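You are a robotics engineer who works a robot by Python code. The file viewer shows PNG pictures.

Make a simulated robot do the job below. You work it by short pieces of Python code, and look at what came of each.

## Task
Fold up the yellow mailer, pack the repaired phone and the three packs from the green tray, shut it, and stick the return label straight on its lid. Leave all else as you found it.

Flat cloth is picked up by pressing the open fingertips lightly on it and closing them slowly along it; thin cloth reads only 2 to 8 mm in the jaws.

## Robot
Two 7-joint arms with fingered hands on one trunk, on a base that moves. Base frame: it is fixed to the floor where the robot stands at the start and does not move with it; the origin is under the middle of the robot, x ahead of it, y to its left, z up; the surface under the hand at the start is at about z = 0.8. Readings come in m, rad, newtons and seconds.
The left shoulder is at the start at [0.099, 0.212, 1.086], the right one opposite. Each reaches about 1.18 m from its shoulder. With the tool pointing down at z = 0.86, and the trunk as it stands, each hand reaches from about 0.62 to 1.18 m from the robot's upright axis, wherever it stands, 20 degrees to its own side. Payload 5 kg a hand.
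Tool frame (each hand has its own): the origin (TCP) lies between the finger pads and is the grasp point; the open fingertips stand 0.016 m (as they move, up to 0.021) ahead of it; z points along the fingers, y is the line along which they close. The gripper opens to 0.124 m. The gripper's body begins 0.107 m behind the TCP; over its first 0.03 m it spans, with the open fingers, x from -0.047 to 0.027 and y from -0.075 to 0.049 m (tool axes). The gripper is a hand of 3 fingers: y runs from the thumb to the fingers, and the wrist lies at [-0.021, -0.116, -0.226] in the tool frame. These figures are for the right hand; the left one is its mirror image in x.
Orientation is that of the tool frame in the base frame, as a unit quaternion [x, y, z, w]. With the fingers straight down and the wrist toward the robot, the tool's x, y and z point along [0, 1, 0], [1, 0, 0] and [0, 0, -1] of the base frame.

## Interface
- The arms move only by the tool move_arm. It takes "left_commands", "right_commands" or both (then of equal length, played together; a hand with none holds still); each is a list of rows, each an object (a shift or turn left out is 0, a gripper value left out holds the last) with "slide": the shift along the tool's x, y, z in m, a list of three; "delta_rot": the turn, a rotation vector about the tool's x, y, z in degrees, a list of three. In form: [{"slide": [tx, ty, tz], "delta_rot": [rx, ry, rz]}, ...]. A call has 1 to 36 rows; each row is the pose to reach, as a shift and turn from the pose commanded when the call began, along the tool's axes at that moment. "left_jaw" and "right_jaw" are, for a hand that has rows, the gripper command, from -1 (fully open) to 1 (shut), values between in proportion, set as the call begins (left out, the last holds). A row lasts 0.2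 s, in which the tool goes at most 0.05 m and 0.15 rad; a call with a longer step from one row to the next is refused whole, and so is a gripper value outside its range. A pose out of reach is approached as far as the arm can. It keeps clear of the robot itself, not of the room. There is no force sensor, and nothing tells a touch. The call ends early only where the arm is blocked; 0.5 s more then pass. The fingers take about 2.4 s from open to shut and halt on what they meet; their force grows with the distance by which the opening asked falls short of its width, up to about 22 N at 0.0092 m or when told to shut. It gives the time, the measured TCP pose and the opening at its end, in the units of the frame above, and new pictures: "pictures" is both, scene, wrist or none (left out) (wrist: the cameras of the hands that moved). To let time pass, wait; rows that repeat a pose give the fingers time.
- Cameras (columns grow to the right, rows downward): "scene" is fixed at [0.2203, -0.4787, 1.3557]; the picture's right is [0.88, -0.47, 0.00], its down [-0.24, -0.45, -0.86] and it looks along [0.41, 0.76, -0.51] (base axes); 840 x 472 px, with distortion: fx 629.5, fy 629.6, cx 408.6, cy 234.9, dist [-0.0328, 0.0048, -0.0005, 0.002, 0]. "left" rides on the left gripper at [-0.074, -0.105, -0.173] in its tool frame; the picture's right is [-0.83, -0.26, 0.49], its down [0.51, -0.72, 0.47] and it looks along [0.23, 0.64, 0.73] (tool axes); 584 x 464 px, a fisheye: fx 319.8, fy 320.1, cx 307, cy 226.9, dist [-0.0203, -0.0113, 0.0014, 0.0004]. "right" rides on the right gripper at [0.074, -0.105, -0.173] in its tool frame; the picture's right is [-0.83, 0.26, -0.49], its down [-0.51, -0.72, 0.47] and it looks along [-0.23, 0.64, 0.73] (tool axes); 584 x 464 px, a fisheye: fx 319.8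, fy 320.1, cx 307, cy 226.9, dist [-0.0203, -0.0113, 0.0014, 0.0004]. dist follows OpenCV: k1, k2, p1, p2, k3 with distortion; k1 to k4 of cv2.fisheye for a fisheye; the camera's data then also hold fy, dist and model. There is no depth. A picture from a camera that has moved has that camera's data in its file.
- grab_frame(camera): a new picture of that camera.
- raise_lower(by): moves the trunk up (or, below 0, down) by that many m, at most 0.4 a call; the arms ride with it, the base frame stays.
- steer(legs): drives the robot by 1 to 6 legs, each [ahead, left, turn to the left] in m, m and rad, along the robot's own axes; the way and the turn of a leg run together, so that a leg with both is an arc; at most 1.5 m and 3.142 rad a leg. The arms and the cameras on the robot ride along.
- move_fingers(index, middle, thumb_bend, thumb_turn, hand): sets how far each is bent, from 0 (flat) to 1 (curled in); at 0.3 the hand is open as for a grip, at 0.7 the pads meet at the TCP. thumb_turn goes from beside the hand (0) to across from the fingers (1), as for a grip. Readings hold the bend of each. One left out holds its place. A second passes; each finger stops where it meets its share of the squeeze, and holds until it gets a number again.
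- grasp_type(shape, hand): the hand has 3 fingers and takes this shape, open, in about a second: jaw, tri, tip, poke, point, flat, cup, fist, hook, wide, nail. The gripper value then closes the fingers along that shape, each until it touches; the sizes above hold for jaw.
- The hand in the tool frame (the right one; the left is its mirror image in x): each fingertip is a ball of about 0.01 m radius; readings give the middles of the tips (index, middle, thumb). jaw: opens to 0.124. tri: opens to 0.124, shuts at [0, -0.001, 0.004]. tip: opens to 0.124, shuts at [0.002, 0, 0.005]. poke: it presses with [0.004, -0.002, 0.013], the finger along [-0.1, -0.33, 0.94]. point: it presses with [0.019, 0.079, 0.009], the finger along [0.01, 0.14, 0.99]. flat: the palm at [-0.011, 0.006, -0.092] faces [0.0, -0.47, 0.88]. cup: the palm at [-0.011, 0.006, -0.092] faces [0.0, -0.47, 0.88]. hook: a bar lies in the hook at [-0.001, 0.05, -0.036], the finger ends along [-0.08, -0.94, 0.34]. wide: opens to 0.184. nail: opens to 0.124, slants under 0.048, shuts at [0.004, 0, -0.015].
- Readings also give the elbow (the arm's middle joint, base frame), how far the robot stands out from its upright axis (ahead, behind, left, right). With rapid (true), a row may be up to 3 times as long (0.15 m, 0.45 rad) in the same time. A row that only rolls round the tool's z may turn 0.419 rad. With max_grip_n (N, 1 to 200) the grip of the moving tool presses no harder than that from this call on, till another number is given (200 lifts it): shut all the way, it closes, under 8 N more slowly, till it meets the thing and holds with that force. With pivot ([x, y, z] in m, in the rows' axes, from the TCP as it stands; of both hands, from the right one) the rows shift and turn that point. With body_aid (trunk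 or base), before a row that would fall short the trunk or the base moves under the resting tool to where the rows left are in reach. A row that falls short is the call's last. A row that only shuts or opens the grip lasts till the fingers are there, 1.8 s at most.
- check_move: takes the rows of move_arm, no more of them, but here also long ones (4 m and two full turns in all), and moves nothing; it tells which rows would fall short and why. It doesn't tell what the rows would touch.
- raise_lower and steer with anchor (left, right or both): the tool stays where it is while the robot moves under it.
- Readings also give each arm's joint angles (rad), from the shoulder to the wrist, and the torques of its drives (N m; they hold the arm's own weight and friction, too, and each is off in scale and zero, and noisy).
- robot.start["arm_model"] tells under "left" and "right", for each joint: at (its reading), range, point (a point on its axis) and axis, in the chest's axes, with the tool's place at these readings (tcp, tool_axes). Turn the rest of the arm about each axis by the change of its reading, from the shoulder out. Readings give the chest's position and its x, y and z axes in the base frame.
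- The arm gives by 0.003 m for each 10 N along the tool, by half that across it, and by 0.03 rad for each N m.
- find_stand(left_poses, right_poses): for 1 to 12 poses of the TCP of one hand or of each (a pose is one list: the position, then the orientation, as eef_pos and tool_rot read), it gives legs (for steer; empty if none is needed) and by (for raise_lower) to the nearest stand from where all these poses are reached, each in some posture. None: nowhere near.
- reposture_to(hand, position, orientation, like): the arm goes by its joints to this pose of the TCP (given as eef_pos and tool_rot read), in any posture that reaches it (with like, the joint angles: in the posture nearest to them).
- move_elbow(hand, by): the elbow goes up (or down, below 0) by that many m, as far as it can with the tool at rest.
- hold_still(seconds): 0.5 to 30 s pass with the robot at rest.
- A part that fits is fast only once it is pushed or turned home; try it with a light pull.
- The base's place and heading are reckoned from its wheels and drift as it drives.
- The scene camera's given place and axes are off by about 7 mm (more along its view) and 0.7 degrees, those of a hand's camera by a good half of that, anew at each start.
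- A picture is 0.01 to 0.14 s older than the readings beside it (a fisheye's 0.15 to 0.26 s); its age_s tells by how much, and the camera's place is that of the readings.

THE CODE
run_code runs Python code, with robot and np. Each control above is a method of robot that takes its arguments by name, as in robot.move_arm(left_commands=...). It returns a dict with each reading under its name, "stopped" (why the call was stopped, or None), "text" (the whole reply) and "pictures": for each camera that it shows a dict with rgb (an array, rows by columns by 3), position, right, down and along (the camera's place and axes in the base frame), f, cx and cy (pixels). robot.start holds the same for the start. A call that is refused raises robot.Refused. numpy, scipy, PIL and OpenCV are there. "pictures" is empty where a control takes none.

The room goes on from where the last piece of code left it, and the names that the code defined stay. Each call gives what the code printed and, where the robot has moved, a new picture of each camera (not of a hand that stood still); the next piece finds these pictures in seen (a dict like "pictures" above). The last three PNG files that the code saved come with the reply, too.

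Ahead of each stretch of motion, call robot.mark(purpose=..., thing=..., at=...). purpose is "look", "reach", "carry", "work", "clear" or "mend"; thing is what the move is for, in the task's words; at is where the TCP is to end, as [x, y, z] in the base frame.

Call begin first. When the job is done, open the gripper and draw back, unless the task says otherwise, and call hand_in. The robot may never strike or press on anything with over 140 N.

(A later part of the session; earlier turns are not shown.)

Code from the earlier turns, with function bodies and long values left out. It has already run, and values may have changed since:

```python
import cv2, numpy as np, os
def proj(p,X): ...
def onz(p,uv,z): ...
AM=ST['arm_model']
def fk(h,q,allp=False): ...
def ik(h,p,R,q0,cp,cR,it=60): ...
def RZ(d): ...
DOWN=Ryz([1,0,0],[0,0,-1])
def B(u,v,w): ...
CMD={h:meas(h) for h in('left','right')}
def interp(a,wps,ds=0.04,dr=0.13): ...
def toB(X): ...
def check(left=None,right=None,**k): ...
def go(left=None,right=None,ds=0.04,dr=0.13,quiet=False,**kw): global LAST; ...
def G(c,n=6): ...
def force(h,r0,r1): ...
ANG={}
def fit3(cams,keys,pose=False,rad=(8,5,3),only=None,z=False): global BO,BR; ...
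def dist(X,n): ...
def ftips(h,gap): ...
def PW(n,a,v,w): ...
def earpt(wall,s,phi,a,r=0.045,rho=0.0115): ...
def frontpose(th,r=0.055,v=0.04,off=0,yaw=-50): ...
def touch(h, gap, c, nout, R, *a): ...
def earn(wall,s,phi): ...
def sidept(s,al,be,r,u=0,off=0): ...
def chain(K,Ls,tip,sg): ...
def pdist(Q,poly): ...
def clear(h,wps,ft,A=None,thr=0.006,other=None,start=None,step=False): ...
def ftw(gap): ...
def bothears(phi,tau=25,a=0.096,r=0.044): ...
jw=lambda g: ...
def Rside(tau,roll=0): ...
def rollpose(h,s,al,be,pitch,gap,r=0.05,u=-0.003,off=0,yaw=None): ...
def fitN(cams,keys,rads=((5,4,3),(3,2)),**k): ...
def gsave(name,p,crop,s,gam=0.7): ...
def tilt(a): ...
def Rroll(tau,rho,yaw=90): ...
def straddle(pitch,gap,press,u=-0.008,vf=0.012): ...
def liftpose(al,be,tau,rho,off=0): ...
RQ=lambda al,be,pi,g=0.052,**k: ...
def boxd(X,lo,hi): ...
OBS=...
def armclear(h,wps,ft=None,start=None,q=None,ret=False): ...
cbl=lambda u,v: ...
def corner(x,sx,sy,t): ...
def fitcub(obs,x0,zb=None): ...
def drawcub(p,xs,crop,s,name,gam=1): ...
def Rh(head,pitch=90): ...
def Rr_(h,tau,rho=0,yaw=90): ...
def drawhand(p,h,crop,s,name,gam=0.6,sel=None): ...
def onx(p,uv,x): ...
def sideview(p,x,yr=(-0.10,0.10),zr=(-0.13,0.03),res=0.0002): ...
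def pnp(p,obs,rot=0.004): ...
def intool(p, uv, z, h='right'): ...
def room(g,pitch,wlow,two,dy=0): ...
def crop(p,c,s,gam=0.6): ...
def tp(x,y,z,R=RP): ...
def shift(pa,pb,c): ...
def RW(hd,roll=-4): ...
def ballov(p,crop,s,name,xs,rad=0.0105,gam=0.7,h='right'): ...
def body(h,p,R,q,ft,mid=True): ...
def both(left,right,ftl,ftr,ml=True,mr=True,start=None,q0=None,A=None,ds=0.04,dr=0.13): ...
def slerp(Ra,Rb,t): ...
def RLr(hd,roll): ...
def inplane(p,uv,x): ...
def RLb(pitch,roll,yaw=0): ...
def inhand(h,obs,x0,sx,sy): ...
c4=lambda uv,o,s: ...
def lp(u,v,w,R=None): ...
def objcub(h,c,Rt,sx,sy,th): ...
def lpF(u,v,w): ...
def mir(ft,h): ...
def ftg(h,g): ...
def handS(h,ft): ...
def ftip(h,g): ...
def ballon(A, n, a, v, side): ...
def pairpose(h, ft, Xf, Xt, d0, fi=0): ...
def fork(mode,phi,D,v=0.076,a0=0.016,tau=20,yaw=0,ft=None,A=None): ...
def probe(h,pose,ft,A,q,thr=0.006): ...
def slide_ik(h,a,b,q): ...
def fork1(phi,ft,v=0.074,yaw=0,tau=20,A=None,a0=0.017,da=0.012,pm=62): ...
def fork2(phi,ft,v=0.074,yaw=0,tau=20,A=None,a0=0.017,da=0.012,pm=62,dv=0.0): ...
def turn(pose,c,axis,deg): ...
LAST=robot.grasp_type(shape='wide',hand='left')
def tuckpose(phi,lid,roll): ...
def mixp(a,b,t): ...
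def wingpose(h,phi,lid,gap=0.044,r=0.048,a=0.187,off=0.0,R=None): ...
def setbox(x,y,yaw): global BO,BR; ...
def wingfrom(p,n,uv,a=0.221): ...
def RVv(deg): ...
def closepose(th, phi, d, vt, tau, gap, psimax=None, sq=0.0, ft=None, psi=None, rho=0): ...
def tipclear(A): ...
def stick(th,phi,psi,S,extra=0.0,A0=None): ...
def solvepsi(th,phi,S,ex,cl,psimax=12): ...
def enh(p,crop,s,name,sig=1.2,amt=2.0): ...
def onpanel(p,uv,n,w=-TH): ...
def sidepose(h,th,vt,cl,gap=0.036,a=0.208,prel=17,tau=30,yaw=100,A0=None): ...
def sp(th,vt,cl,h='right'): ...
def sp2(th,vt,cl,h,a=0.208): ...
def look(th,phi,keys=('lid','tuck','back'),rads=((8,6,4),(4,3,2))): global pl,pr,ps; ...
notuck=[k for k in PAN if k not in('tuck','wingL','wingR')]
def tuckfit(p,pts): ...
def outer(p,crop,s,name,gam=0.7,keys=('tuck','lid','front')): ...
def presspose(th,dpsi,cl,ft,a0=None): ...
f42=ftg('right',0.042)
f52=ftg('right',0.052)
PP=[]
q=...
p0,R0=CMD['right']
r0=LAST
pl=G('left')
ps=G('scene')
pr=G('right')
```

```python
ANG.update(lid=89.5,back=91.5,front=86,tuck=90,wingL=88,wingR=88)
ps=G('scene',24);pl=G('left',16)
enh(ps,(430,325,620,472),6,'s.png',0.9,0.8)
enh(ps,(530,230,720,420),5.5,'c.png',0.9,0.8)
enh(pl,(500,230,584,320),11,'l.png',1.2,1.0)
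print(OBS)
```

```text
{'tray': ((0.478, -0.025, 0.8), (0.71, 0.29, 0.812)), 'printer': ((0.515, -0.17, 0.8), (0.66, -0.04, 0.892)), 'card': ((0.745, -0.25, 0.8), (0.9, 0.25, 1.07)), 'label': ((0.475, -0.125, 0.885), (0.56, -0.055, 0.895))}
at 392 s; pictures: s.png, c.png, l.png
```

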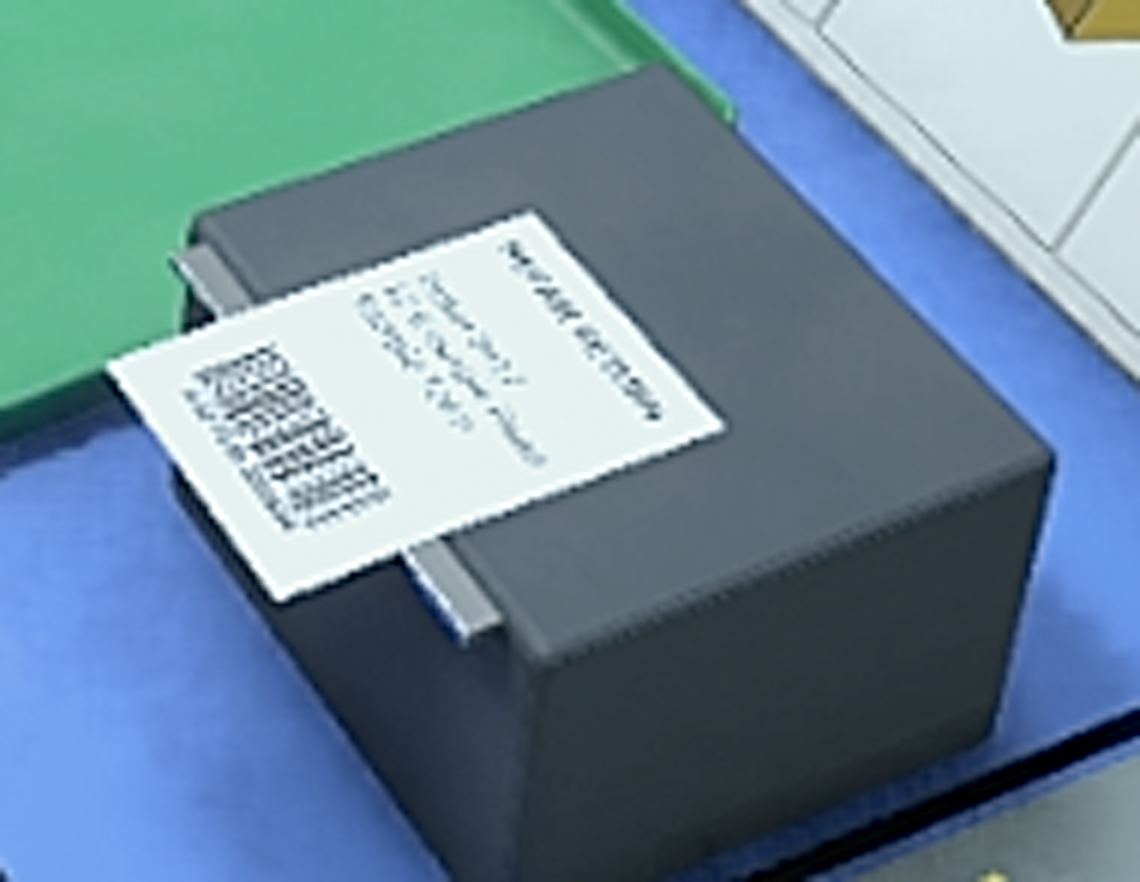

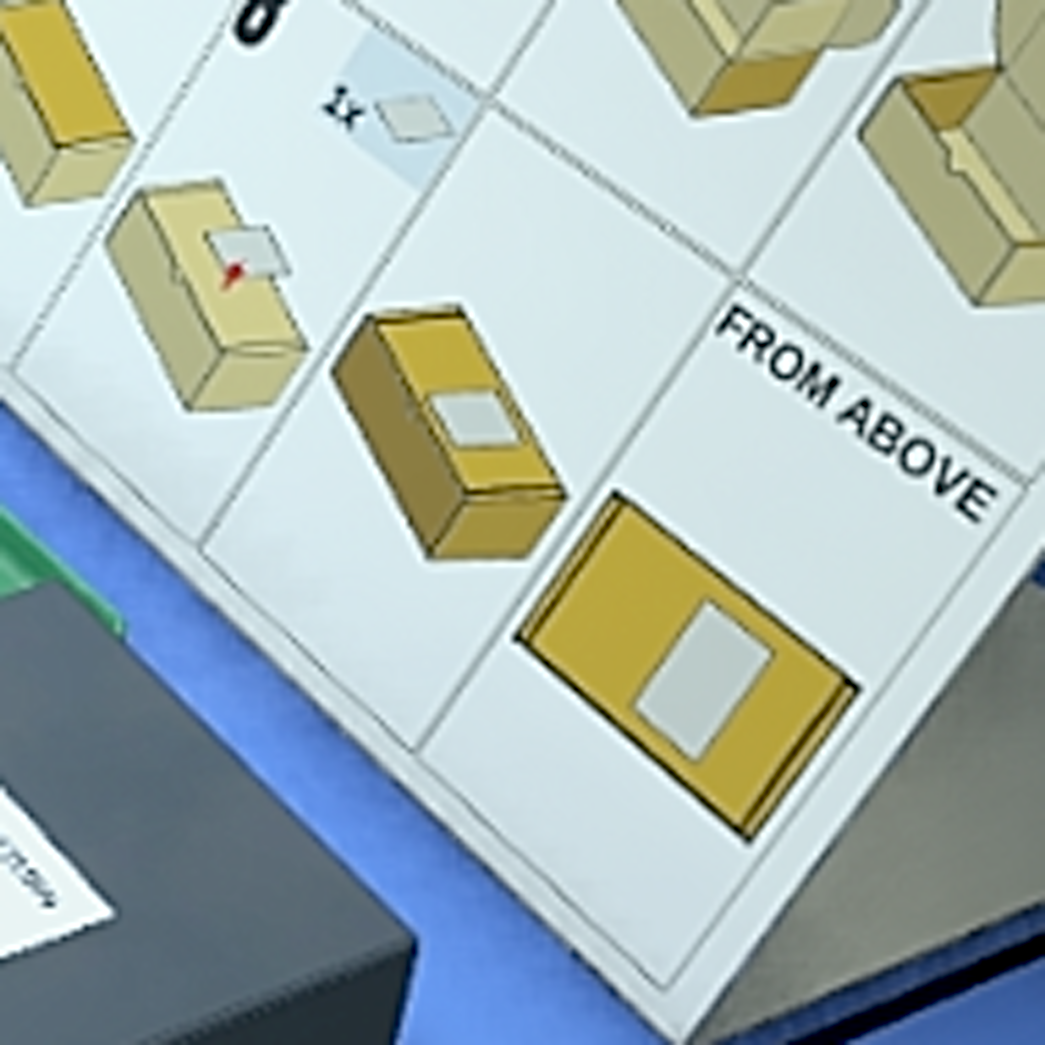

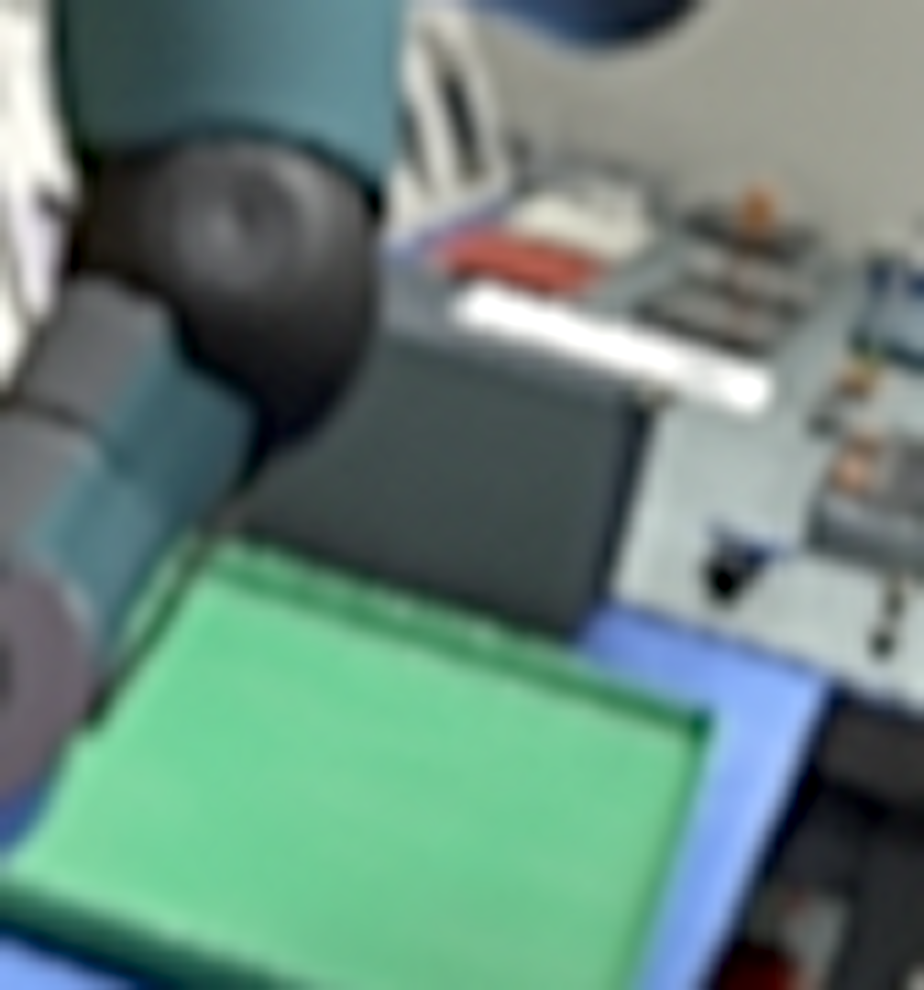

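```python
z6=lambda x,y:(np.array([x,y])+.5)/6-.5+[430,325]
for top_,bot in[((1053,455),(993,735)),((195,220),(172,485))]:
    b=np.array(onz(ps,z6(*bot),0.800)).reshape(3);hs=np.arange(0.84,0.92,0.0005);e=[np.linalg.norm(proj(ps,np.r_[b[:2],h])[0]-z6(*top_)) for h in hs];print('base',b,'top z',hs[np.argmin(e)],min(e))
LC=[(105,365),(533,208),(727,428),(280,603)]
for z in(0.87,0.88,0.89):
    X=np.array([np.array(onz(ps,z6(*c),z)).reshape(3) for c in LC]);print(z,X.round(4).tolist(),np.linalg.norm(X-np.roll(X,-1,0),axis=1).round(4),np.degrees(np.arctan2(*(X[1]+X[2]-X[0]-X[3])[[1,0]])).round(1))
Hm=cv2.getPerspectiveTransform(np.float32([(617,492),(860,688),(750,843),(515,638)]),np.float32([(0.0637,0.1107),(0.0637,-0.1107),(-0.0637,-0.1107),(-0.0637,0.1107)]))
print(cv2.perspectiveTransform(np.float32([[(708,598),(774,652),(698,762),(635,708)]]),Hm).round(4))
```

```text
base [ 0.6295 -0.1673  0.8   ] top z 0.8719999999999964 1.252012669004692
base [ 0.5289 -0.0422  0.8   ] top z 0.8699999999999967 0.7795847762489314
0.87 [[0.4947, -0.0671, 0.87], [0.5883, -0.07, 0.87], [0.5838, -0.1326, 0.87], [0.4914, -0.1286, 0.87]] [0.0936 0.0627 0.0925 0.0616] -2.1
0.88 [[0.489, -0.0756, 0.88], [0.5807, -0.0785, 0.88], [0.5763, -0.1398, 0.88], [0.4857, -0.1359, 0.88]] [0.0917 0.0615 0.0906 0.0603] -2.1
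0.89 [[0.4833, -0.0841, 0.89], [0.5731, -0.087, 0.89], [0.5687, -0.147, 0.89], [0.4801, -0.1431, 0.89]] [0.0898 0.0602 0.0887 0.0591] -2.1
[[[ 0.0461  0.0109]
  [ 0.046  -0.049 ]
  [-0.0452 -0.05  ]
  [-0.0454  0.0083]]]
at 392 s; pictures: none, as the robot has not moved
```

```python
OBS['printer']=((0.520,-0.168,0.8),(0.635,-0.04,0.872));OBS['label']=((0.492,-0.131,0.871),(0.587,-0.068,0.873))
for z in(0.6,0.7,0.76): print(z,onz(ps,np.array([[272,287],[308,279],[362,470],[420,470]],float),z).round(3).tolist())
f30=ftg('right',0.030);f0=ftg('right',0.0);print(f0)
q0=np.array(LAST['right_joint angles'])
def follow(h,start,wps,q,ft):
    mm=9
    for pz in interp(start,wps,0.04,0.13):
        q,X,rd,nm,e=body(h,pz[0],pz[1],q,ft,True);lo,hi=np.array(AM[h]['range']).T;mm=min(mm,np.min(np.r_[q-lo,hi-q]) if e<0.002 else -e)
    return q,round(float(mm),2)
for hd in(-2,-15,-30):
  for pit in(5,12):
    Rg=Rh(hd,pit);pg=np.array([0.503,-0.098,0.872])-0.004*Rg[:,2]
    w1=(np.array([0.53,0.42,0.95]),mixp(CMD['right'],(pg,Rg),0.35)[1]);w2=(pg-0.06*Rg[:,2]+[0,0.02,0.01],Rg)
    q,m=follow('right',CMD['right'],[w1,w2,(pg,Rg)],q0,f30);o=probe('right',(pg,Rg),f30,ANG,q)[2]
    Rt_=RVv(26-pit)@RZ(2.3+2.1)@Rg;pt=B(-0.028,-0.02,0.0695+0.079*np.sin(np.radians(26)))-0.004*Rt_[:,2]
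    q2,m2=follow('right',(pg,Rg),[(pg+[-0.02,0,0.06],Rg),(pt+[-0.03,-0.1,0.05],Rt_),(pt,Rt_)],q,f0);o2=probe('right',(pt,Rt_),f0,ANG,q2,0.015)[2]
    print(hd,pit,m,q.round(2).tolist(),o,'|',m2,q2.round(2).tolist(),o2)
```

```text
0.6 [[0.478, 0.573, 0.6], [0.554, 0.565, 0.6], [0.45, 0.075, 0.6], [0.524, 0.035, 0.6]]
0.7 [[0.443, 0.434, 0.7], [0.509, 0.427, 0.7], [0.419, 0.001, 0.7], [0.483, -0.033, 0.7]]
0.76 [[0.423, 0.35, 0.76], [0.483, 0.344, 0.76], [0.401, -0.043, 0.76], [0.459, -0.074, 0.76]]
[[ 0.0085  0.0095  0.005 ]
 [-0.016   0.0095  0.005 ]
 [ 0.     -0.01    0.004 ]]
-2 5 -0.06 [1.49, 1.68, -1.67, 1.61, -1.56, -1.37, 3.0] [(9, 'thumbtip', 'printer'), (13, 'indextip', 'label')] | -0.06 [1.68, 0.86, -1.48, 2.31, -0.65, -1.4, 1.61] [(15, 'thumb2', 'front')]
-2 12 -0.06 [1.52, 1.74, -1.66, 1.66, -1.58, -1.21, 3.0] [(12, 'indextip', 'label'), (12, 'thumbtip', 'printer')] | -0.06 [1.68, 0.86, -1.48, 2.31, -0.65, -1.4, 1.61] [(15, 'thumb2', 'front')]
-15 5 -0.03 [1.32, 1.69, -1.51, 1.73, -1.33, -1.42, 2.91] [(9, 'thumbtip', 'printer'), (13, 'indextip', 'label')] | 0.05 [1.55, 0.71, -1.34, 2.27, -0.72, -1.59, 1.34] [(15, 'thumb2', 'front')]
-15 12 -0.02 [1.42, 1.74, -1.57, 1.79, -1.3, -1.26, 2.89] [(12, 'indextip', 'label'), (12, 'thumbtip', 'printer')] | 0.05 [1.6, 0.72, -1.4, 2.27, -0.7, -1.64, 1.4] [(15, 'thumb2', 'front')]
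-30 5 -0.05 [1.25, 1.65, -1.42, 1.84, -1.1, -1.52, 2.62] [(8, 'thumbtip', 'printer'), (13, 'indextip', 'label'), (19, 'thumb1', 'table')] | 0.08 [1.53, 0.56, -1.33, 2.18, -0.83, -1.82, 1.13] [(14, 'thumb2', 'lid'), (14, 'thumbtip', 'lid')]
-30 12 -0.04 [1.31, 1.71, -1.45, 1.9, -1.02, -1.4, 2.59] [(11, 'thumbtip', 'printer'), (12, 'indextip', 'label')] | 0.07 [1.56, 0.55, -1.36, 2.17, -0.82, -1.87, 1.19] [(15, 'thumb2', 'lid'), (15, 'thumbtip', 'lid')]
at 392 s; pictures: none, as the robot has not moved
```

```python
import inspect
ps=G('scene'); pl=G('left'); pr=G('right')
from PIL import Image
Image.fromarray(ps['rgb'].astype(np.uint8)).resize((1680,944),Image.LANCZOS).save('s.png')
Image.fromarray(pl['rgb'].astype(np.uint8)).resize((1168,928),Image.LANCZOS).save('l.png')
Image.fromarray(pr['rgb'].astype(np.uint8)).resize((1168,928),Image.LANCZOS).save('r.png')
```

```text
at 392 s; pictures: s.png, l.png, r.png
```

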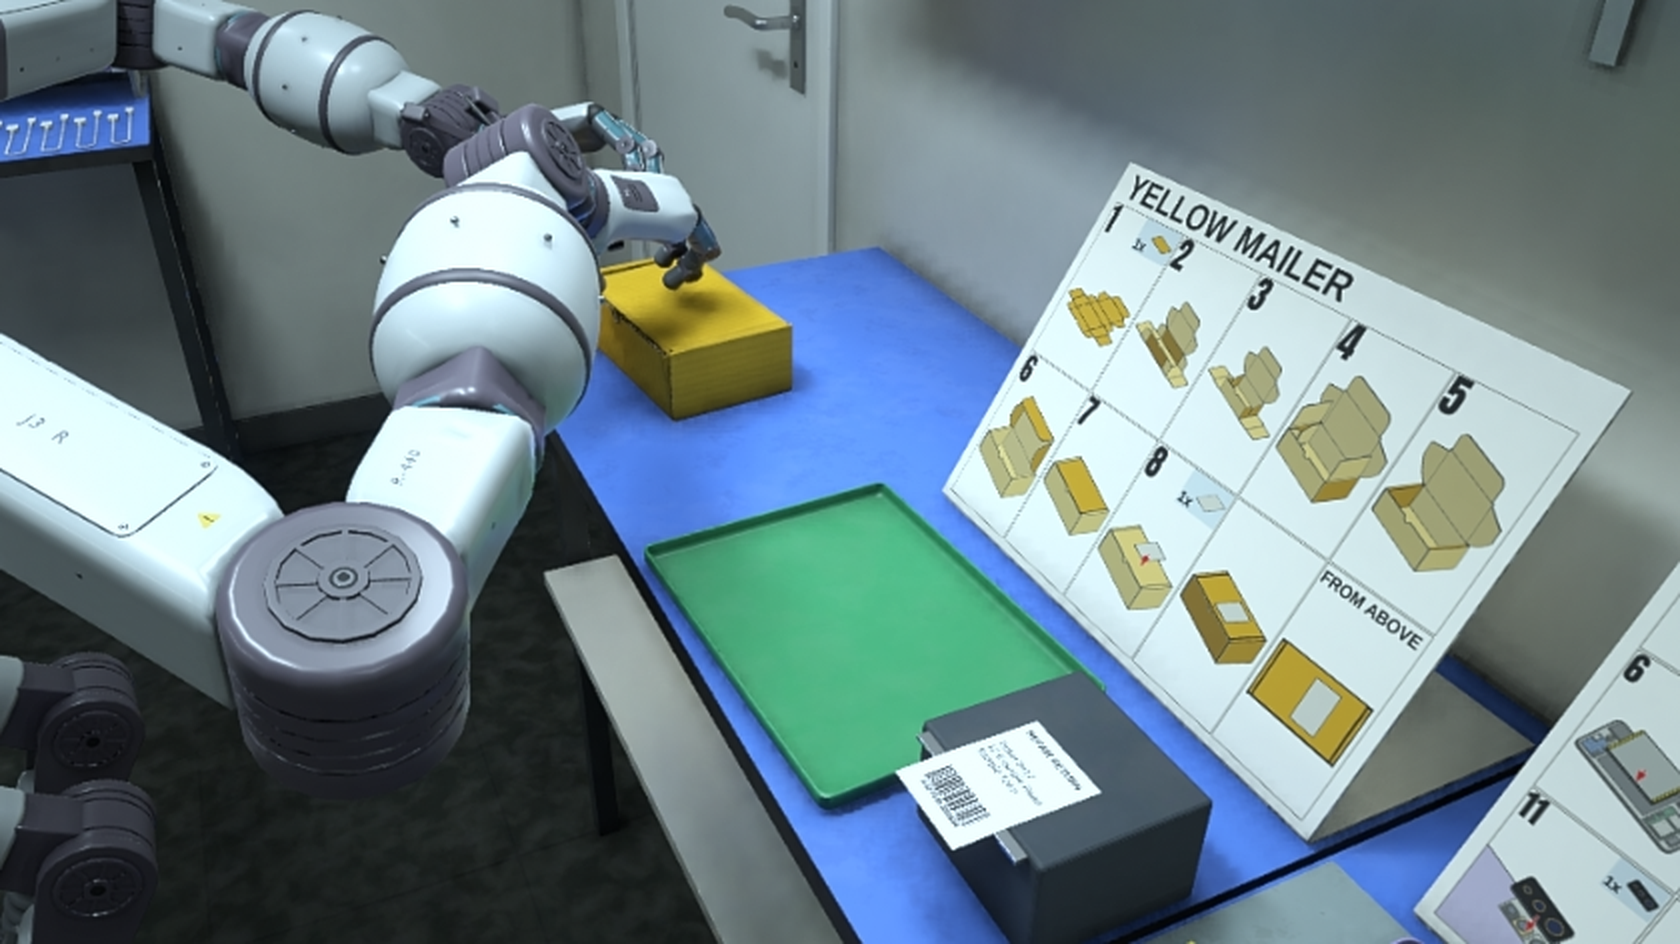

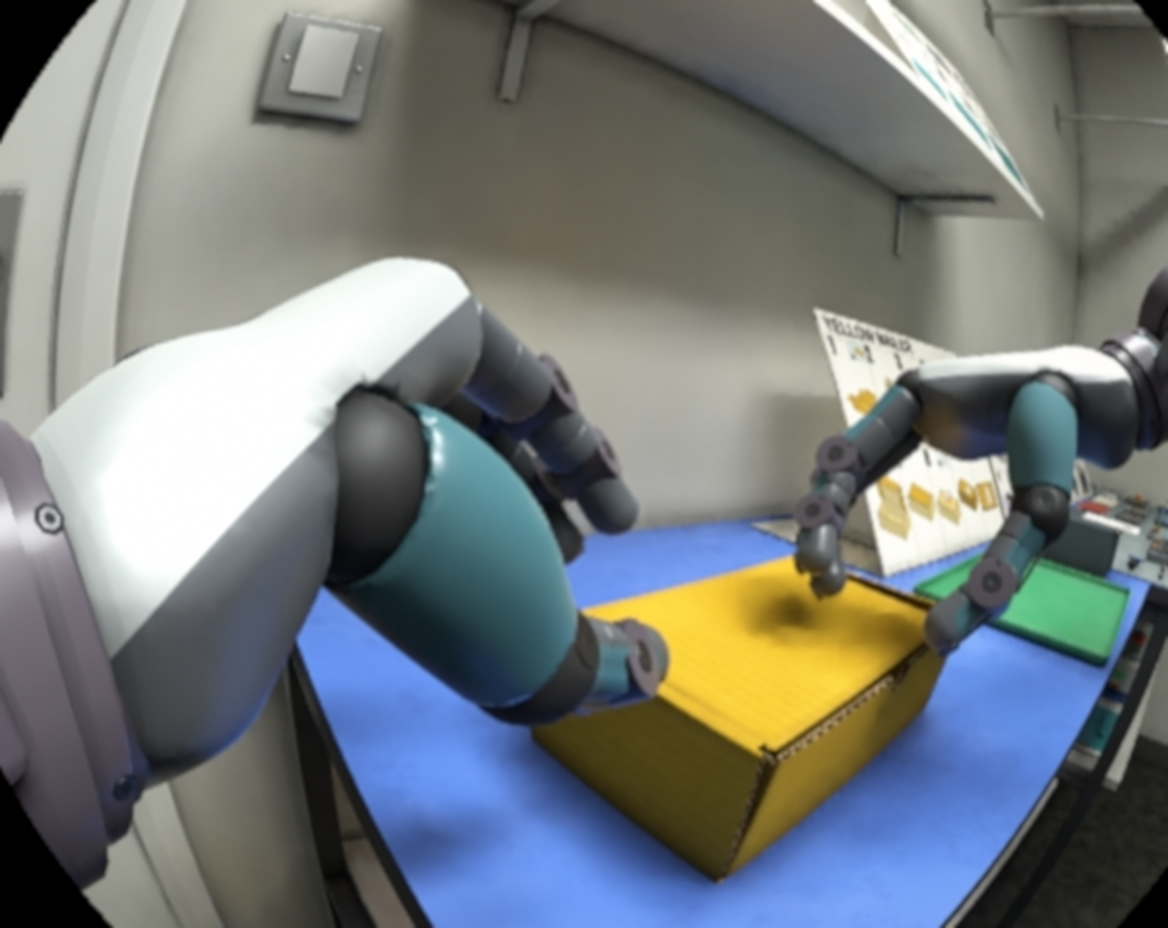

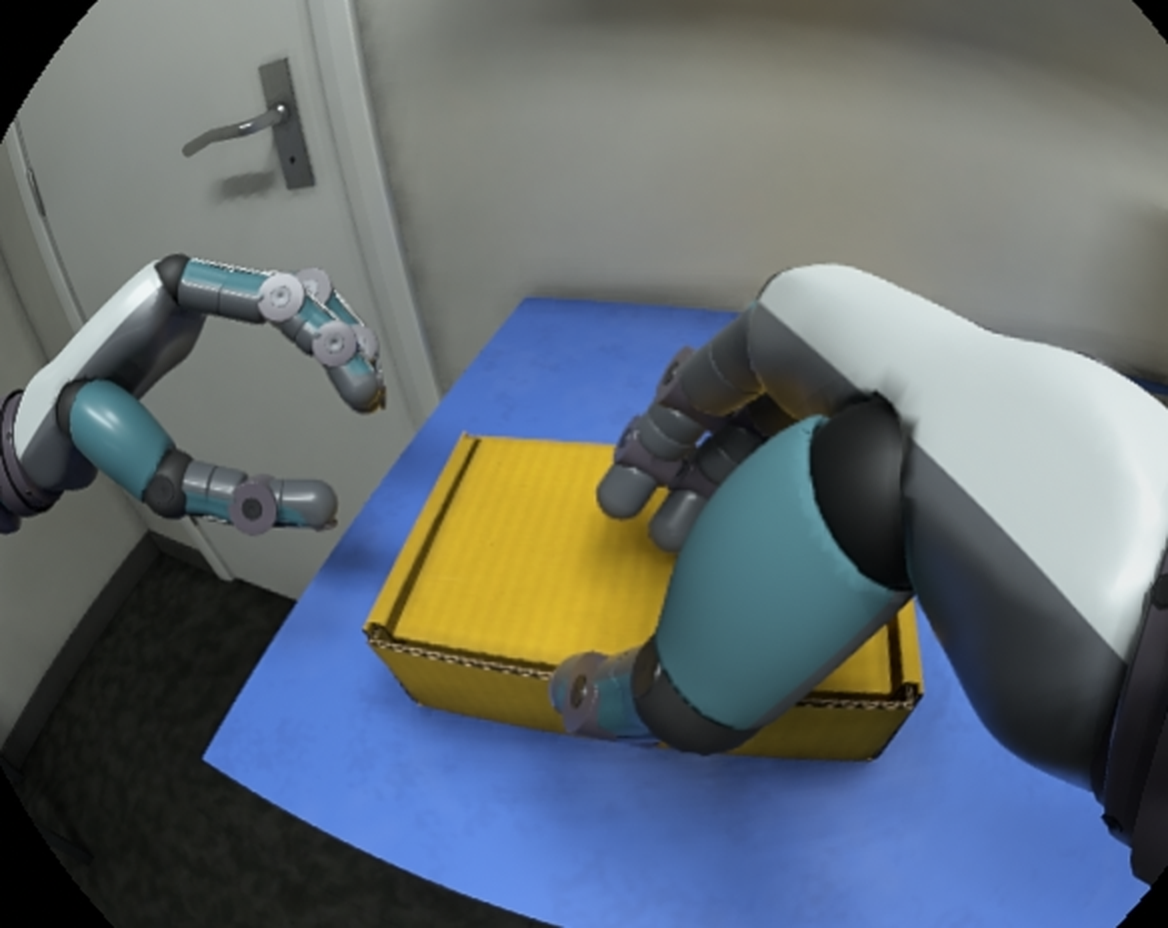

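```python
print(OBS); print(np.array(AM['right']['range'])); print(DOWN)
ps=G('scene',12)
enh(ps,(430,330,620,470),8,'lab.png')
enh(ps,(530,210,730,400),6,'card.png')
```

```text
{'tray': ((0.478, -0.025, 0.8), (0.71, 0.29, 0.812)), 'printer': ((0.52, -0.168, 0.8), (0.635, -0.04, 0.872)), 'card': ((0.745, -0.25, 0.8), (0.9, 0.25, 1.07)), 'label': ((0.492, -0.131, 0.871), (0.587, -0.068, 0.873))}
[[-1.1519  2.9671]
 [-0.4014  2.5656]
 [-2.5656  2.5656]
 [ 0.0349  2.5133]
 [-2.8623  2.8623]
 [-2.0071  2.0071]
 [-3.002   3.002 ]]
[[-0.  1.  0.]
 [ 1.  0.  0.]
 [ 0.  0. -1.]]
at 392 s; pictures: lab.png, card.png
```

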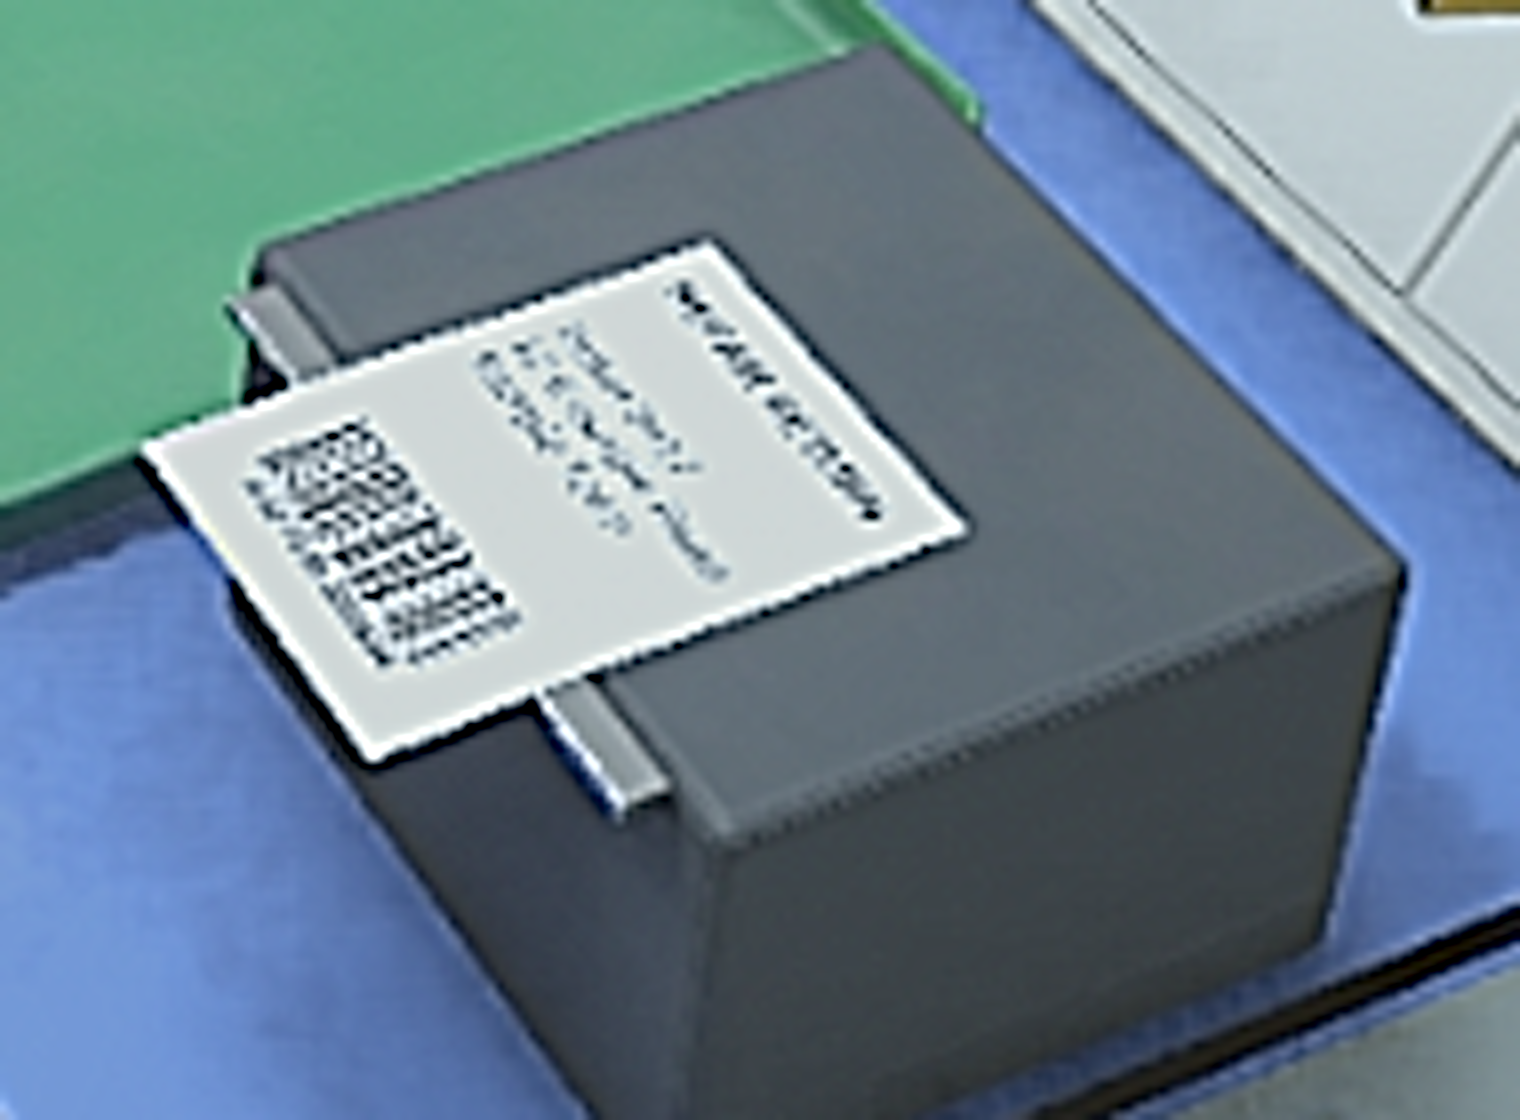

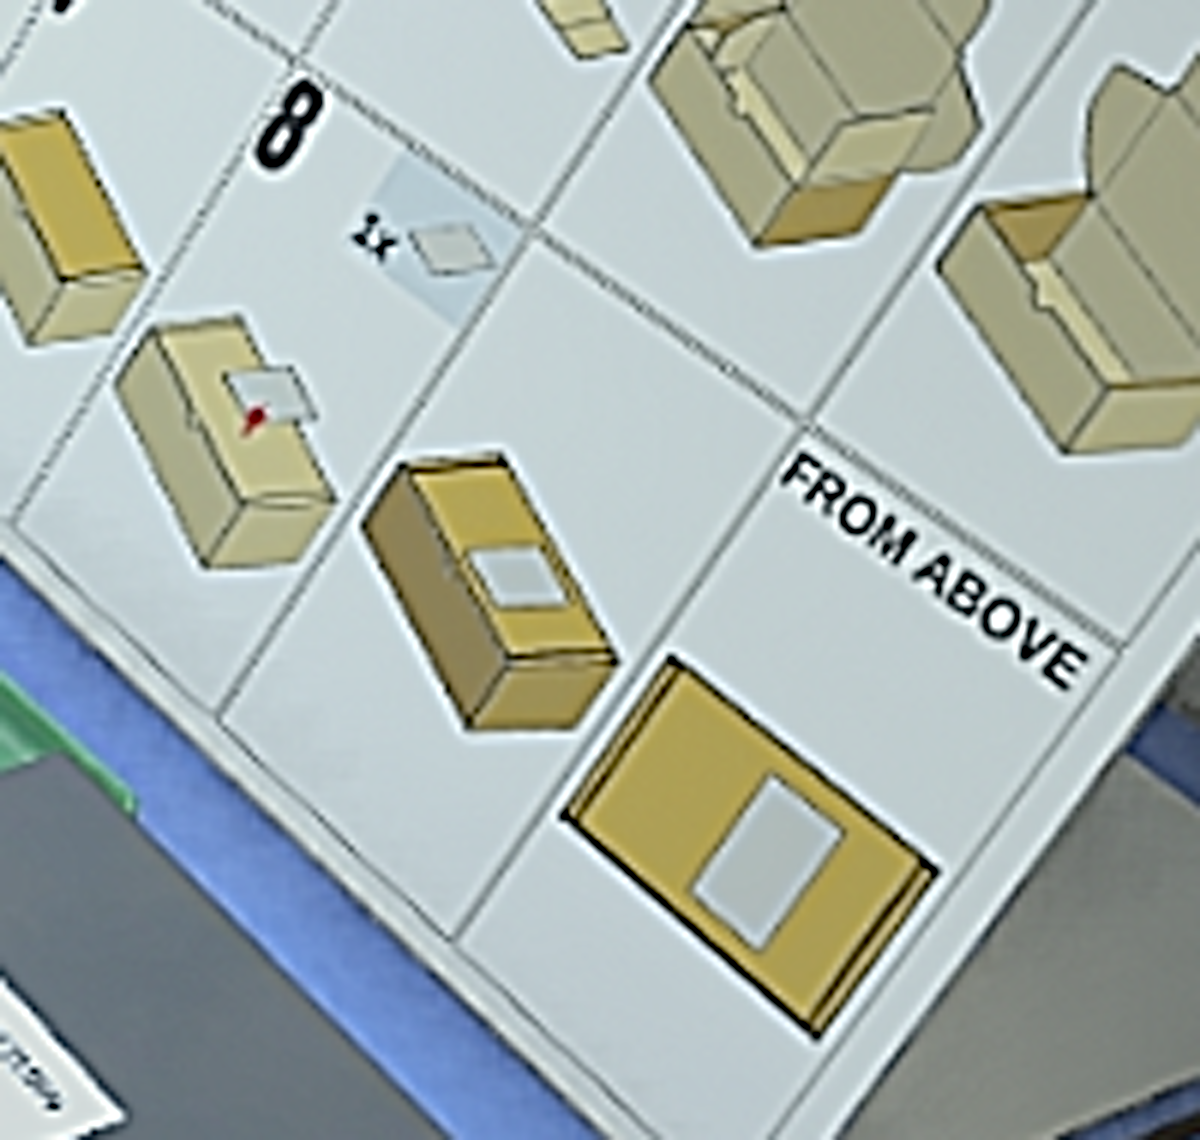

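```python
cp=np.array(LAST['chest position']);cR=np.array(LAST['chest axes']).T
lo,hi=np.array(AM['right']['range']).T
rng=np.random.default_rng(0)
def sols(p,R,n=150,h='right'):
    lo,hi=np.array(AM[h]['range']).T
    out=[]
    for i in range(n):
        q,e,el=ik(h,p,R,rng.uniform(lo,hi),cp,cR,80)
        if e<1e-3: out.append((np.min(np.r_[q-lo,hi-q]),q,el))
    return out
for name,p,R in [('pick',np.array([0.503,-0.098,0.872]),Rh(-2,10)),('place',B(-0.025,-0.02,0.105),Rh(2.3,28))]:
    S=sols(p,R)
    print(name,'wrist',p+R@[-0.021,-0.116,-0.226])
    S=[s for s in S if s[0]>0.15]
    S.sort(key=lambda s:s[2][2])
    for s in S[::max(1,len(S)//25)]: print('  %.2f'%s[0],s[1].round(2),s[2].round(2))
```

```text
pick wrist [ 0.2597 -0.1105  0.797 ]
  0.73 [ 0.77  0.33  1.05  1.64  1.9  -0.92 -1.38] [0.06 0.25 0.65]
  0.65 [ 0.92  0.25  1.17  1.64 -1.42  1.08  1.81] [0.12 0.28 0.65]
  0.64 [ 0.97  0.24  1.2   1.64  1.68 -1.13 -1.33] [0.14 0.29 0.66]
  0.75 [ 0.63  0.41  0.94  1.64  2.11 -0.76 -1.48] [-0.    0.22  0.66]
  0.63 [ 1.    0.22  1.23  1.64  1.64 -1.17 -1.32] [0.15 0.3  0.66]
  0.66 [ 0.58  0.45  0.9   1.64  2.2  -0.71 -1.53] [-0.02  0.2   0.67]
  0.87 [ 0.55  0.47  0.88  1.64 -0.88  0.68  1.58] [-0.03  0.2   0.67]
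  0.60 [ 1.08  0.2   1.29  1.64  1.57 -1.26 -1.32] [0.18 0.31 0.67]
  0.44 [ 0.48  0.52  0.83  1.64  2.42 -0.62 -1.67] [-0.06  0.17  0.69]
  0.58 [ 1.18  0.18  1.38  1.64  1.48 -1.36 -1.33] [0.22 0.32 0.69]
  0.29 [ 0.42  0.57  0.79  1.64  2.57 -0.57 -1.77] [-0.08  0.16  0.7 ]
  0.55 [ 1.26  0.16  1.45  1.64 -1.74  1.46  1.8 ] [0.26 0.32 0.71]
  0.87 [ 0.31  0.66  0.72  1.64 -0.23  0.52  1.12] [-0.11  0.12  0.73]
  0.37 [ 1.43  0.16  1.6   1.64  1.24 -1.63 -1.38] [0.31 0.33 0.76]
  0.87 [0.2  0.77 0.66 1.64 0.14 0.51 0.83] [-0.14  0.09  0.78]
  0.24 [ 1.57  0.17  1.71  1.64  1.1  -1.77 -1.44] [0.35 0.32 0.81]
  0.87 [0.09 0.86 0.62 1.64 0.46 0.55 0.58] [-0.15  0.06  0.82]
  0.87 [0.08 0.88 0.61 1.64 0.52 0.56 0.54] [-0.15  0.05  0.83]
  0.29 [ 0.06  0.9   0.6   1.64 -2.58 -0.57 -2.63] [-0.15  0.05  0.83]
  0.31 [ 0.03  0.93  0.59  1.64 -2.5  -0.59 -2.69] [-0.15  0.04  0.85]
  0.87 [-0.01  0.95  0.59  1.64  0.71  0.61  0.4 ] [-0.15  0.03  0.86]
  0.87 [-0.08  1.01  0.57  1.64  0.86  0.67  0.31] [-0.15  0.02  0.89]
  0.87 [-0.26  1.14  0.57  1.64  1.1   0.81  0.17] [-0.14 -0.01  0.95]
  0.52 [-0.63  1.31  0.72  1.64  1.35  1.02  0.08] [-0.11 -0.03  1.03]
  0.36 [ 2.18  1.76 -2.21  1.64  1.46  1.12  0.06] [-0.08 -0.04  1.07]
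  0.48 [ 2.03  1.74 -2.09  1.64  1.49  1.16  0.06] [-0.08 -0.04  1.08]
  0.69 [ 1.77  1.72 -1.88  1.64  1.53  1.21  0.05] [-0.06 -0.04  1.09]
  0.75 [ 1.44  1.72 -1.6   1.64  1.58  1.26  0.05] [-0.05 -0.04  1.11]
  0.52 [ 0.37  1.81 -0.76  1.64  1.77  1.49  0.08] [ 0.03 -0.03  1.17]
  0.28 [-0.08  2.   -0.57  1.64  1.99  1.73  0.15] [ 0.12 -0.01  1.2 ]
place wrist [0.3704 0.5317 0.9112]
  0.21 [ 0.71 -0.05 -0.22  2.3  -0.28 -0.67  0.16] [0.05 0.47 0.61]
  0.21 [ 0.71 -0.07 -0.21  2.3  -0.27 -0.67  0.14] [0.05 0.48 0.61]
  0.21 [ 0.74  0.07 -0.29  2.3  -0.39 -0.72  0.36] [0.06 0.41 0.62]
  0.21 [ 0.75  0.08 -0.29  2.3  -0.4  -0.72  0.38] [0.07 0.41 0.62]
  0.21 [ 0.69 -0.16 -0.16  2.3  -0.17 -0.65 -0.03] [0.04 0.52 0.62]
  0.21 [ 0.69 -0.16 -0.16  2.3  -0.17 -0.65 -0.04] [0.04 0.52 0.62]
  0.16 [ 0.76  0.14 -0.33  2.3   2.7   0.75 -2.67] [0.07 0.38 0.62]
  0.21 [ 0.78  0.18 -0.35  2.3  -0.47 -0.77  0.53] [0.08 0.36 0.62]
  0.21 [ 0.82  0.28 -0.42  2.3  -0.52 -0.82  0.66] [0.1  0.32 0.64]
  0.21 [ 0.82  0.29 -0.43  2.3   2.61  0.83 -2.46] [0.1  0.31 0.64]
  0.21 [ 0.85  0.34 -0.46  2.3  -0.55 -0.86  0.75] [0.11 0.29 0.65]
  0.21 [ 0.86  0.36 -0.48  2.3   2.58  0.87 -2.37] [0.11 0.29 0.65]
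  0.21 [ 0.88  0.39 -0.51  2.3  -0.57 -0.89  0.82] [0.12 0.27 0.66]
  0.21 [ 0.96  0.5  -0.61  2.3  -0.61 -0.97  0.96] [0.14 0.22 0.69]
  0.21 [ 0.96  0.51 -0.62  2.3  -0.61 -0.98  0.97] [0.14 0.22 0.69]
  0.21 [ 0.98  0.53 -0.64  2.3  -0.62 -0.99  1.  ] [0.15 0.21 0.7 ]
  0.21 [ 1.11  0.66 -0.81  2.3  -0.64 -1.1   1.17] [0.18 0.16 0.75]
  0.21 [ 1.12  0.66 -0.81  2.3  -0.64 -1.1   1.17] [0.18 0.16 0.75]
  0.21 [ 1.14  0.67 -0.84  2.3   2.5   1.12 -1.95] [0.19 0.16 0.76]
  0.21 [ 1.25  0.74 -0.97  2.3  -0.64 -1.18  1.29] [0.21 0.14 0.79]
  0.21 [ 1.3   0.76 -1.03  2.3  -0.64 -1.21  1.33] [0.22 0.13 0.81]
  0.21 [ 1.36  0.79 -1.09  2.3  -0.63 -1.24  1.38] [0.23 0.12 0.83]
  0.21 [ 1.36  0.79 -1.09  2.3   2.51  1.24 -1.76] [0.23 0.12 0.83]
  0.21 [ 1.55  0.84 -1.31  2.3  -0.61 -1.33  1.51] [0.26 0.1  0.88]
  0.21 [ 1.57  0.84 -1.33  2.3  -0.61 -1.34  1.52] [0.26 0.1  0.89]
  0.21 [ 1.66  0.85 -1.43  2.3  -0.6  -1.38  1.58] [0.27 0.1  0.92]
  0.21 [ 1.77  0.86 -1.56  2.3  -0.58 -1.42  1.64] [0.29 0.1  0.95]
  0.21 [ 1.8   0.86 -1.59  2.3  -0.58 -1.43  1.66] [0.29 0.1  0.95]
  0.21 [ 2.04  0.84 -1.85  2.3   2.61  1.52 -1.34] [0.32 0.1  1.02]
  0.21 [ 2.15  0.81 -1.98  2.3   2.64  1.57 -1.26] [0.33 0.11 1.05]
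  0.19 [-0.96  2.34  1.13  2.3   2.65  1.58 -1.24] [0.33 0.12 1.06]
  0.21 [ 2.19  0.8  -2.03  2.3   2.65  1.58 -1.23] [0.33 0.12 1.07]
  0.19 [-0.88  2.37  1.04  2.3   2.67  1.61 -1.18] [0.34 0.13 1.09]
  0.21 [ 2.29  0.75 -2.14  2.3  -0.46 -1.62  1.99] [0.35 0.13 1.1 ]
  0.17 [-0.84  2.39  0.99  2.3  -0.45 -1.62  1.99] [0.35 0.13 1.1 ]
  0.16 [ 2.34  0.73 -2.19  2.3   2.7   1.64 -1.12] [0.35 0.14 1.12]
  0.16 [ 2.34  0.73 -2.2   2.3   2.71  1.64 -1.11] [0.35 0.14 1.12]
  0.15 [-0.79  2.42  0.93  2.3   2.71  1.64 -1.11] [0.35 0.14 1.12]
  0.20 [ 2.49  0.63 -2.37  2.3  -0.36 -1.7   2.18] [0.37 0.17 1.17]
at 392 s; pictures: none, as the robot has not moved
```

```python
def fkW(h,q):
    P_,Rt=fk(h,q); return cp+cR@P_, cR@Rt
q0=np.array(LAST['right_joint angles'])
print(fkW('right',q0)[0], CMD['right'][0])
PRE=(np.array([0.462,-0.097,0.876]),Rh(-2,10))
q1,e,el=ik('right',*PRE,[1.77,1.72,-1.88,1.64,1.53,1.21,0.05],cp,cR);print(q1.round(2),e,el.round(2))
for t in np.linspace(0,1,11):
    q=q0*(1-t)+q1*t;p,R=fkW('right',q)
    print('%.1f'%t,p.round(3),'z',R[:,2].round(2),'y',R[:,1].round(2),q.round(2),probe('right',(p,R),ftg('right',0.04),ANG,q)[1:])
for pitch in (5,10,15):
  for x in (0.462,0.503):
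    print(pitch,x,probe('right',(np.array([x,-0.098,0.872]),Rh(-2,pitch)),ftg('right',0.03),ANG,q1)[1:])
```

```text
[0.6016 0.5823 0.9062] [0.6021 0.5823 0.9063]
[ 1.76  1.79 -1.9   1.7   1.51  1.24  0.06] 5.9072157378261025e-06 [-0.09 -0.04  1.11]
0.0 [0.602 0.582 0.906] z [ 0.1   0.59 -0.8 ] y [ 0.99 -0.05  0.09] [ 1.7   0.96 -1.03  2.19  0.87 -1.02  1.46] ('m 0.33 e 0.000', [])
0.1 [0.608 0.559 0.879] z [ 0.08  0.62 -0.78] y [0.99 0.04 0.14] [ 1.7   1.04 -1.11  2.14  0.94 -0.8   1.32] ('m 0.38 e 0.000', [(-11, 'middletip', 'lid'), (-8, 'thumbtip', 'front'), (-2, 'thumbtip', 'lid'), (-2, 'thumbtip', 'tuck'), (0, 'middle2', 'lid'), (4, 'indextip', 'lid')])
0.2 [0.616 0.525 0.857] z [ 0.1   0.64 -0.76] y [0.97 0.1  0.21] [ 1.71  1.12 -1.2   2.09  1.   -0.57  1.18] ('m 0.42 e 0.000', [(-11, 'indextip', 'lid'), (-10, 'middle2', 'lid'), (-10, 'thumbtip', 'front'), (-9, 'thumbtip', 'tuck'), (-5, 'middletip', 'lid'), (-3, 'index2', 'lid'), (-1, 'middle2', 'wingR'), (-1, 'thumb2', 'front'), (2, 'middle2', 'inR'), (2, 'middle2', 'stripR'), (3, 'thumbtip', 'lid'), (5, 'thumb2', 'lid'), (5, 'thumb2', 'tuck')])
0.3 [0.623 0.48  0.841] z [ 0.15  0.67 -0.73] y [0.95 0.11 0.3 ] [ 1.71  1.21 -1.29  2.04  1.06 -0.34  1.04] ('m 0.47 e 0.000', [(-11, 'index2', 'stripR'), (-11, 'indextip', 'wingR'), (-11, 'middletip', 'outR'), (-11, 'thumbtip', 'inR'), (-11, 'thumbtip', 'outR'), (-10, 'index2', 'inR'), (-10, 'indextip', 'inR'), (-10, 'thumbtip', 'earFR'), (-9, 'thumbtip', 'front'), (-8, 'index2', 'outR'), (-8, 'index2', 'wingR'), (-8, 'middletip', 'earBR'), (-7, 'index2', 'lid'), (-7, 'indextip', 'lid'), (-6, 'indextip', 'stripR'), (-4, 'indextip', 'outR'), (-4, 'middletip', 'inR'), (-1, 'middle2', 'outR'), (-1, 'middletip', 'earFR'), (0, 'index2', 'earBR'), (0, 'indextip', 'earBR'), (0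, 'thumb2', 'front'), (0, 'thumb2', 'outR'), (0, 'thumbtip', 'tuck'), (1, 'middle2', 'earBR'), (1, 'middletip', 'wingR'), (1, 'thumb2', 'earFR'), (2, 'indextip', 'earFR'), (4, 'index2', 'earFR'), (5, 'middle2', 'inR'), (18, 'thumbtip', 'table')])
0.4 [0.629 0.424 0.829] z [ 0.24  0.69 -0.69] y [0.91 0.09 0.41] [ 1.72  1.29 -1.38  1.99  1.13 -0.12  0.9 ] ('m 0.52 e 0.000', [(4, 'thumbtip', 'table')])
0.5 [0.631 0.356 0.823] z [ 0.36  0.68 -0.64] y [0.85 0.04 0.53] [ 1.73  1.37 -1.46  1.94  1.19  0.11  0.76] ('m 0.57 e 0.000', [(-6, 'thumbtip', 'table')])
0.6 [0.627 0.277 0.822] z [ 0.51  0.63 -0.58] y [ 0.76 -0.02  0.65] [ 1.73  1.46 -1.55  1.89  1.25  0.33  0.62] ('m 0.62 e 0.000', [(-12, 'thumb2', 'tray'), (-10, 'thumbtip', 'table')])
0.7 [0.611 0.188 0.826] z [ 0.67  0.54 -0.51] y [ 0.64 -0.08  0.77] [ 1.74  1.54 -1.64  1.85  1.32  0.56  0.48] ('m 0.67 e 0.000', [(-12, 'thumb2', 'tray'), (-9, 'thumbtip', 'table')])
0.8 [0.58  0.093 0.837] z [ 0.82  0.39 -0.42] y [ 0.49 -0.1   0.87] [ 1.74  1.63 -1.72  1.8   1.38  0.79  0.34] ('m 0.72 e 0.000', [(-12, 'thumb2', 'tray'), (-2, 'thumb2', 'table')])
0.9 [ 0.531 -0.004  0.853] z [ 0.93  0.19 -0.31] y [ 0.33 -0.08  0.94] [ 1.75  1.71 -1.81  1.75  1.44  1.01  0.2 ] ('m 0.76 e 0.000', [(-3, 'thumb2', 'tray'), (9, 'middletip', 'printer'), (9, 'thumb2', 'table')])
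1.0 [ 0.462 -0.097  0.876] z [ 0.98 -0.03 -0.17] y [ 0.17 -0.01  0.98] [ 1.76  1.79 -1.9   1.7   1.51  1.24  0.06] ('m 0.67 e 0.000', [])
5 0.462 ('m 0.62 e 0.000', [])
5 0.503 ('m 0.65 e 0.000', [(5, 'thumbtip', 'printer'), (12, 'indextip', 'label'), (20, 'thumb1', 'table')])
10 0.462 ('m 0.66 e 0.000', [(20, 'indextip', 'label')])
10 0.503 ('m 0.69 e 0.000', [(7, 'thumbtip', 'printer'), (12, 'indextip', 'label')])
15 0.462 ('m 0.70 e 0.000', [(18, 'indextip', 'label')])
15 0.503 ('m 0.73 e 0.000', [(9, 'thumbtip', 'printer'), (11, 'indextip', 'label')])
at 392 s; pictures: none, as the robot has not moved
```

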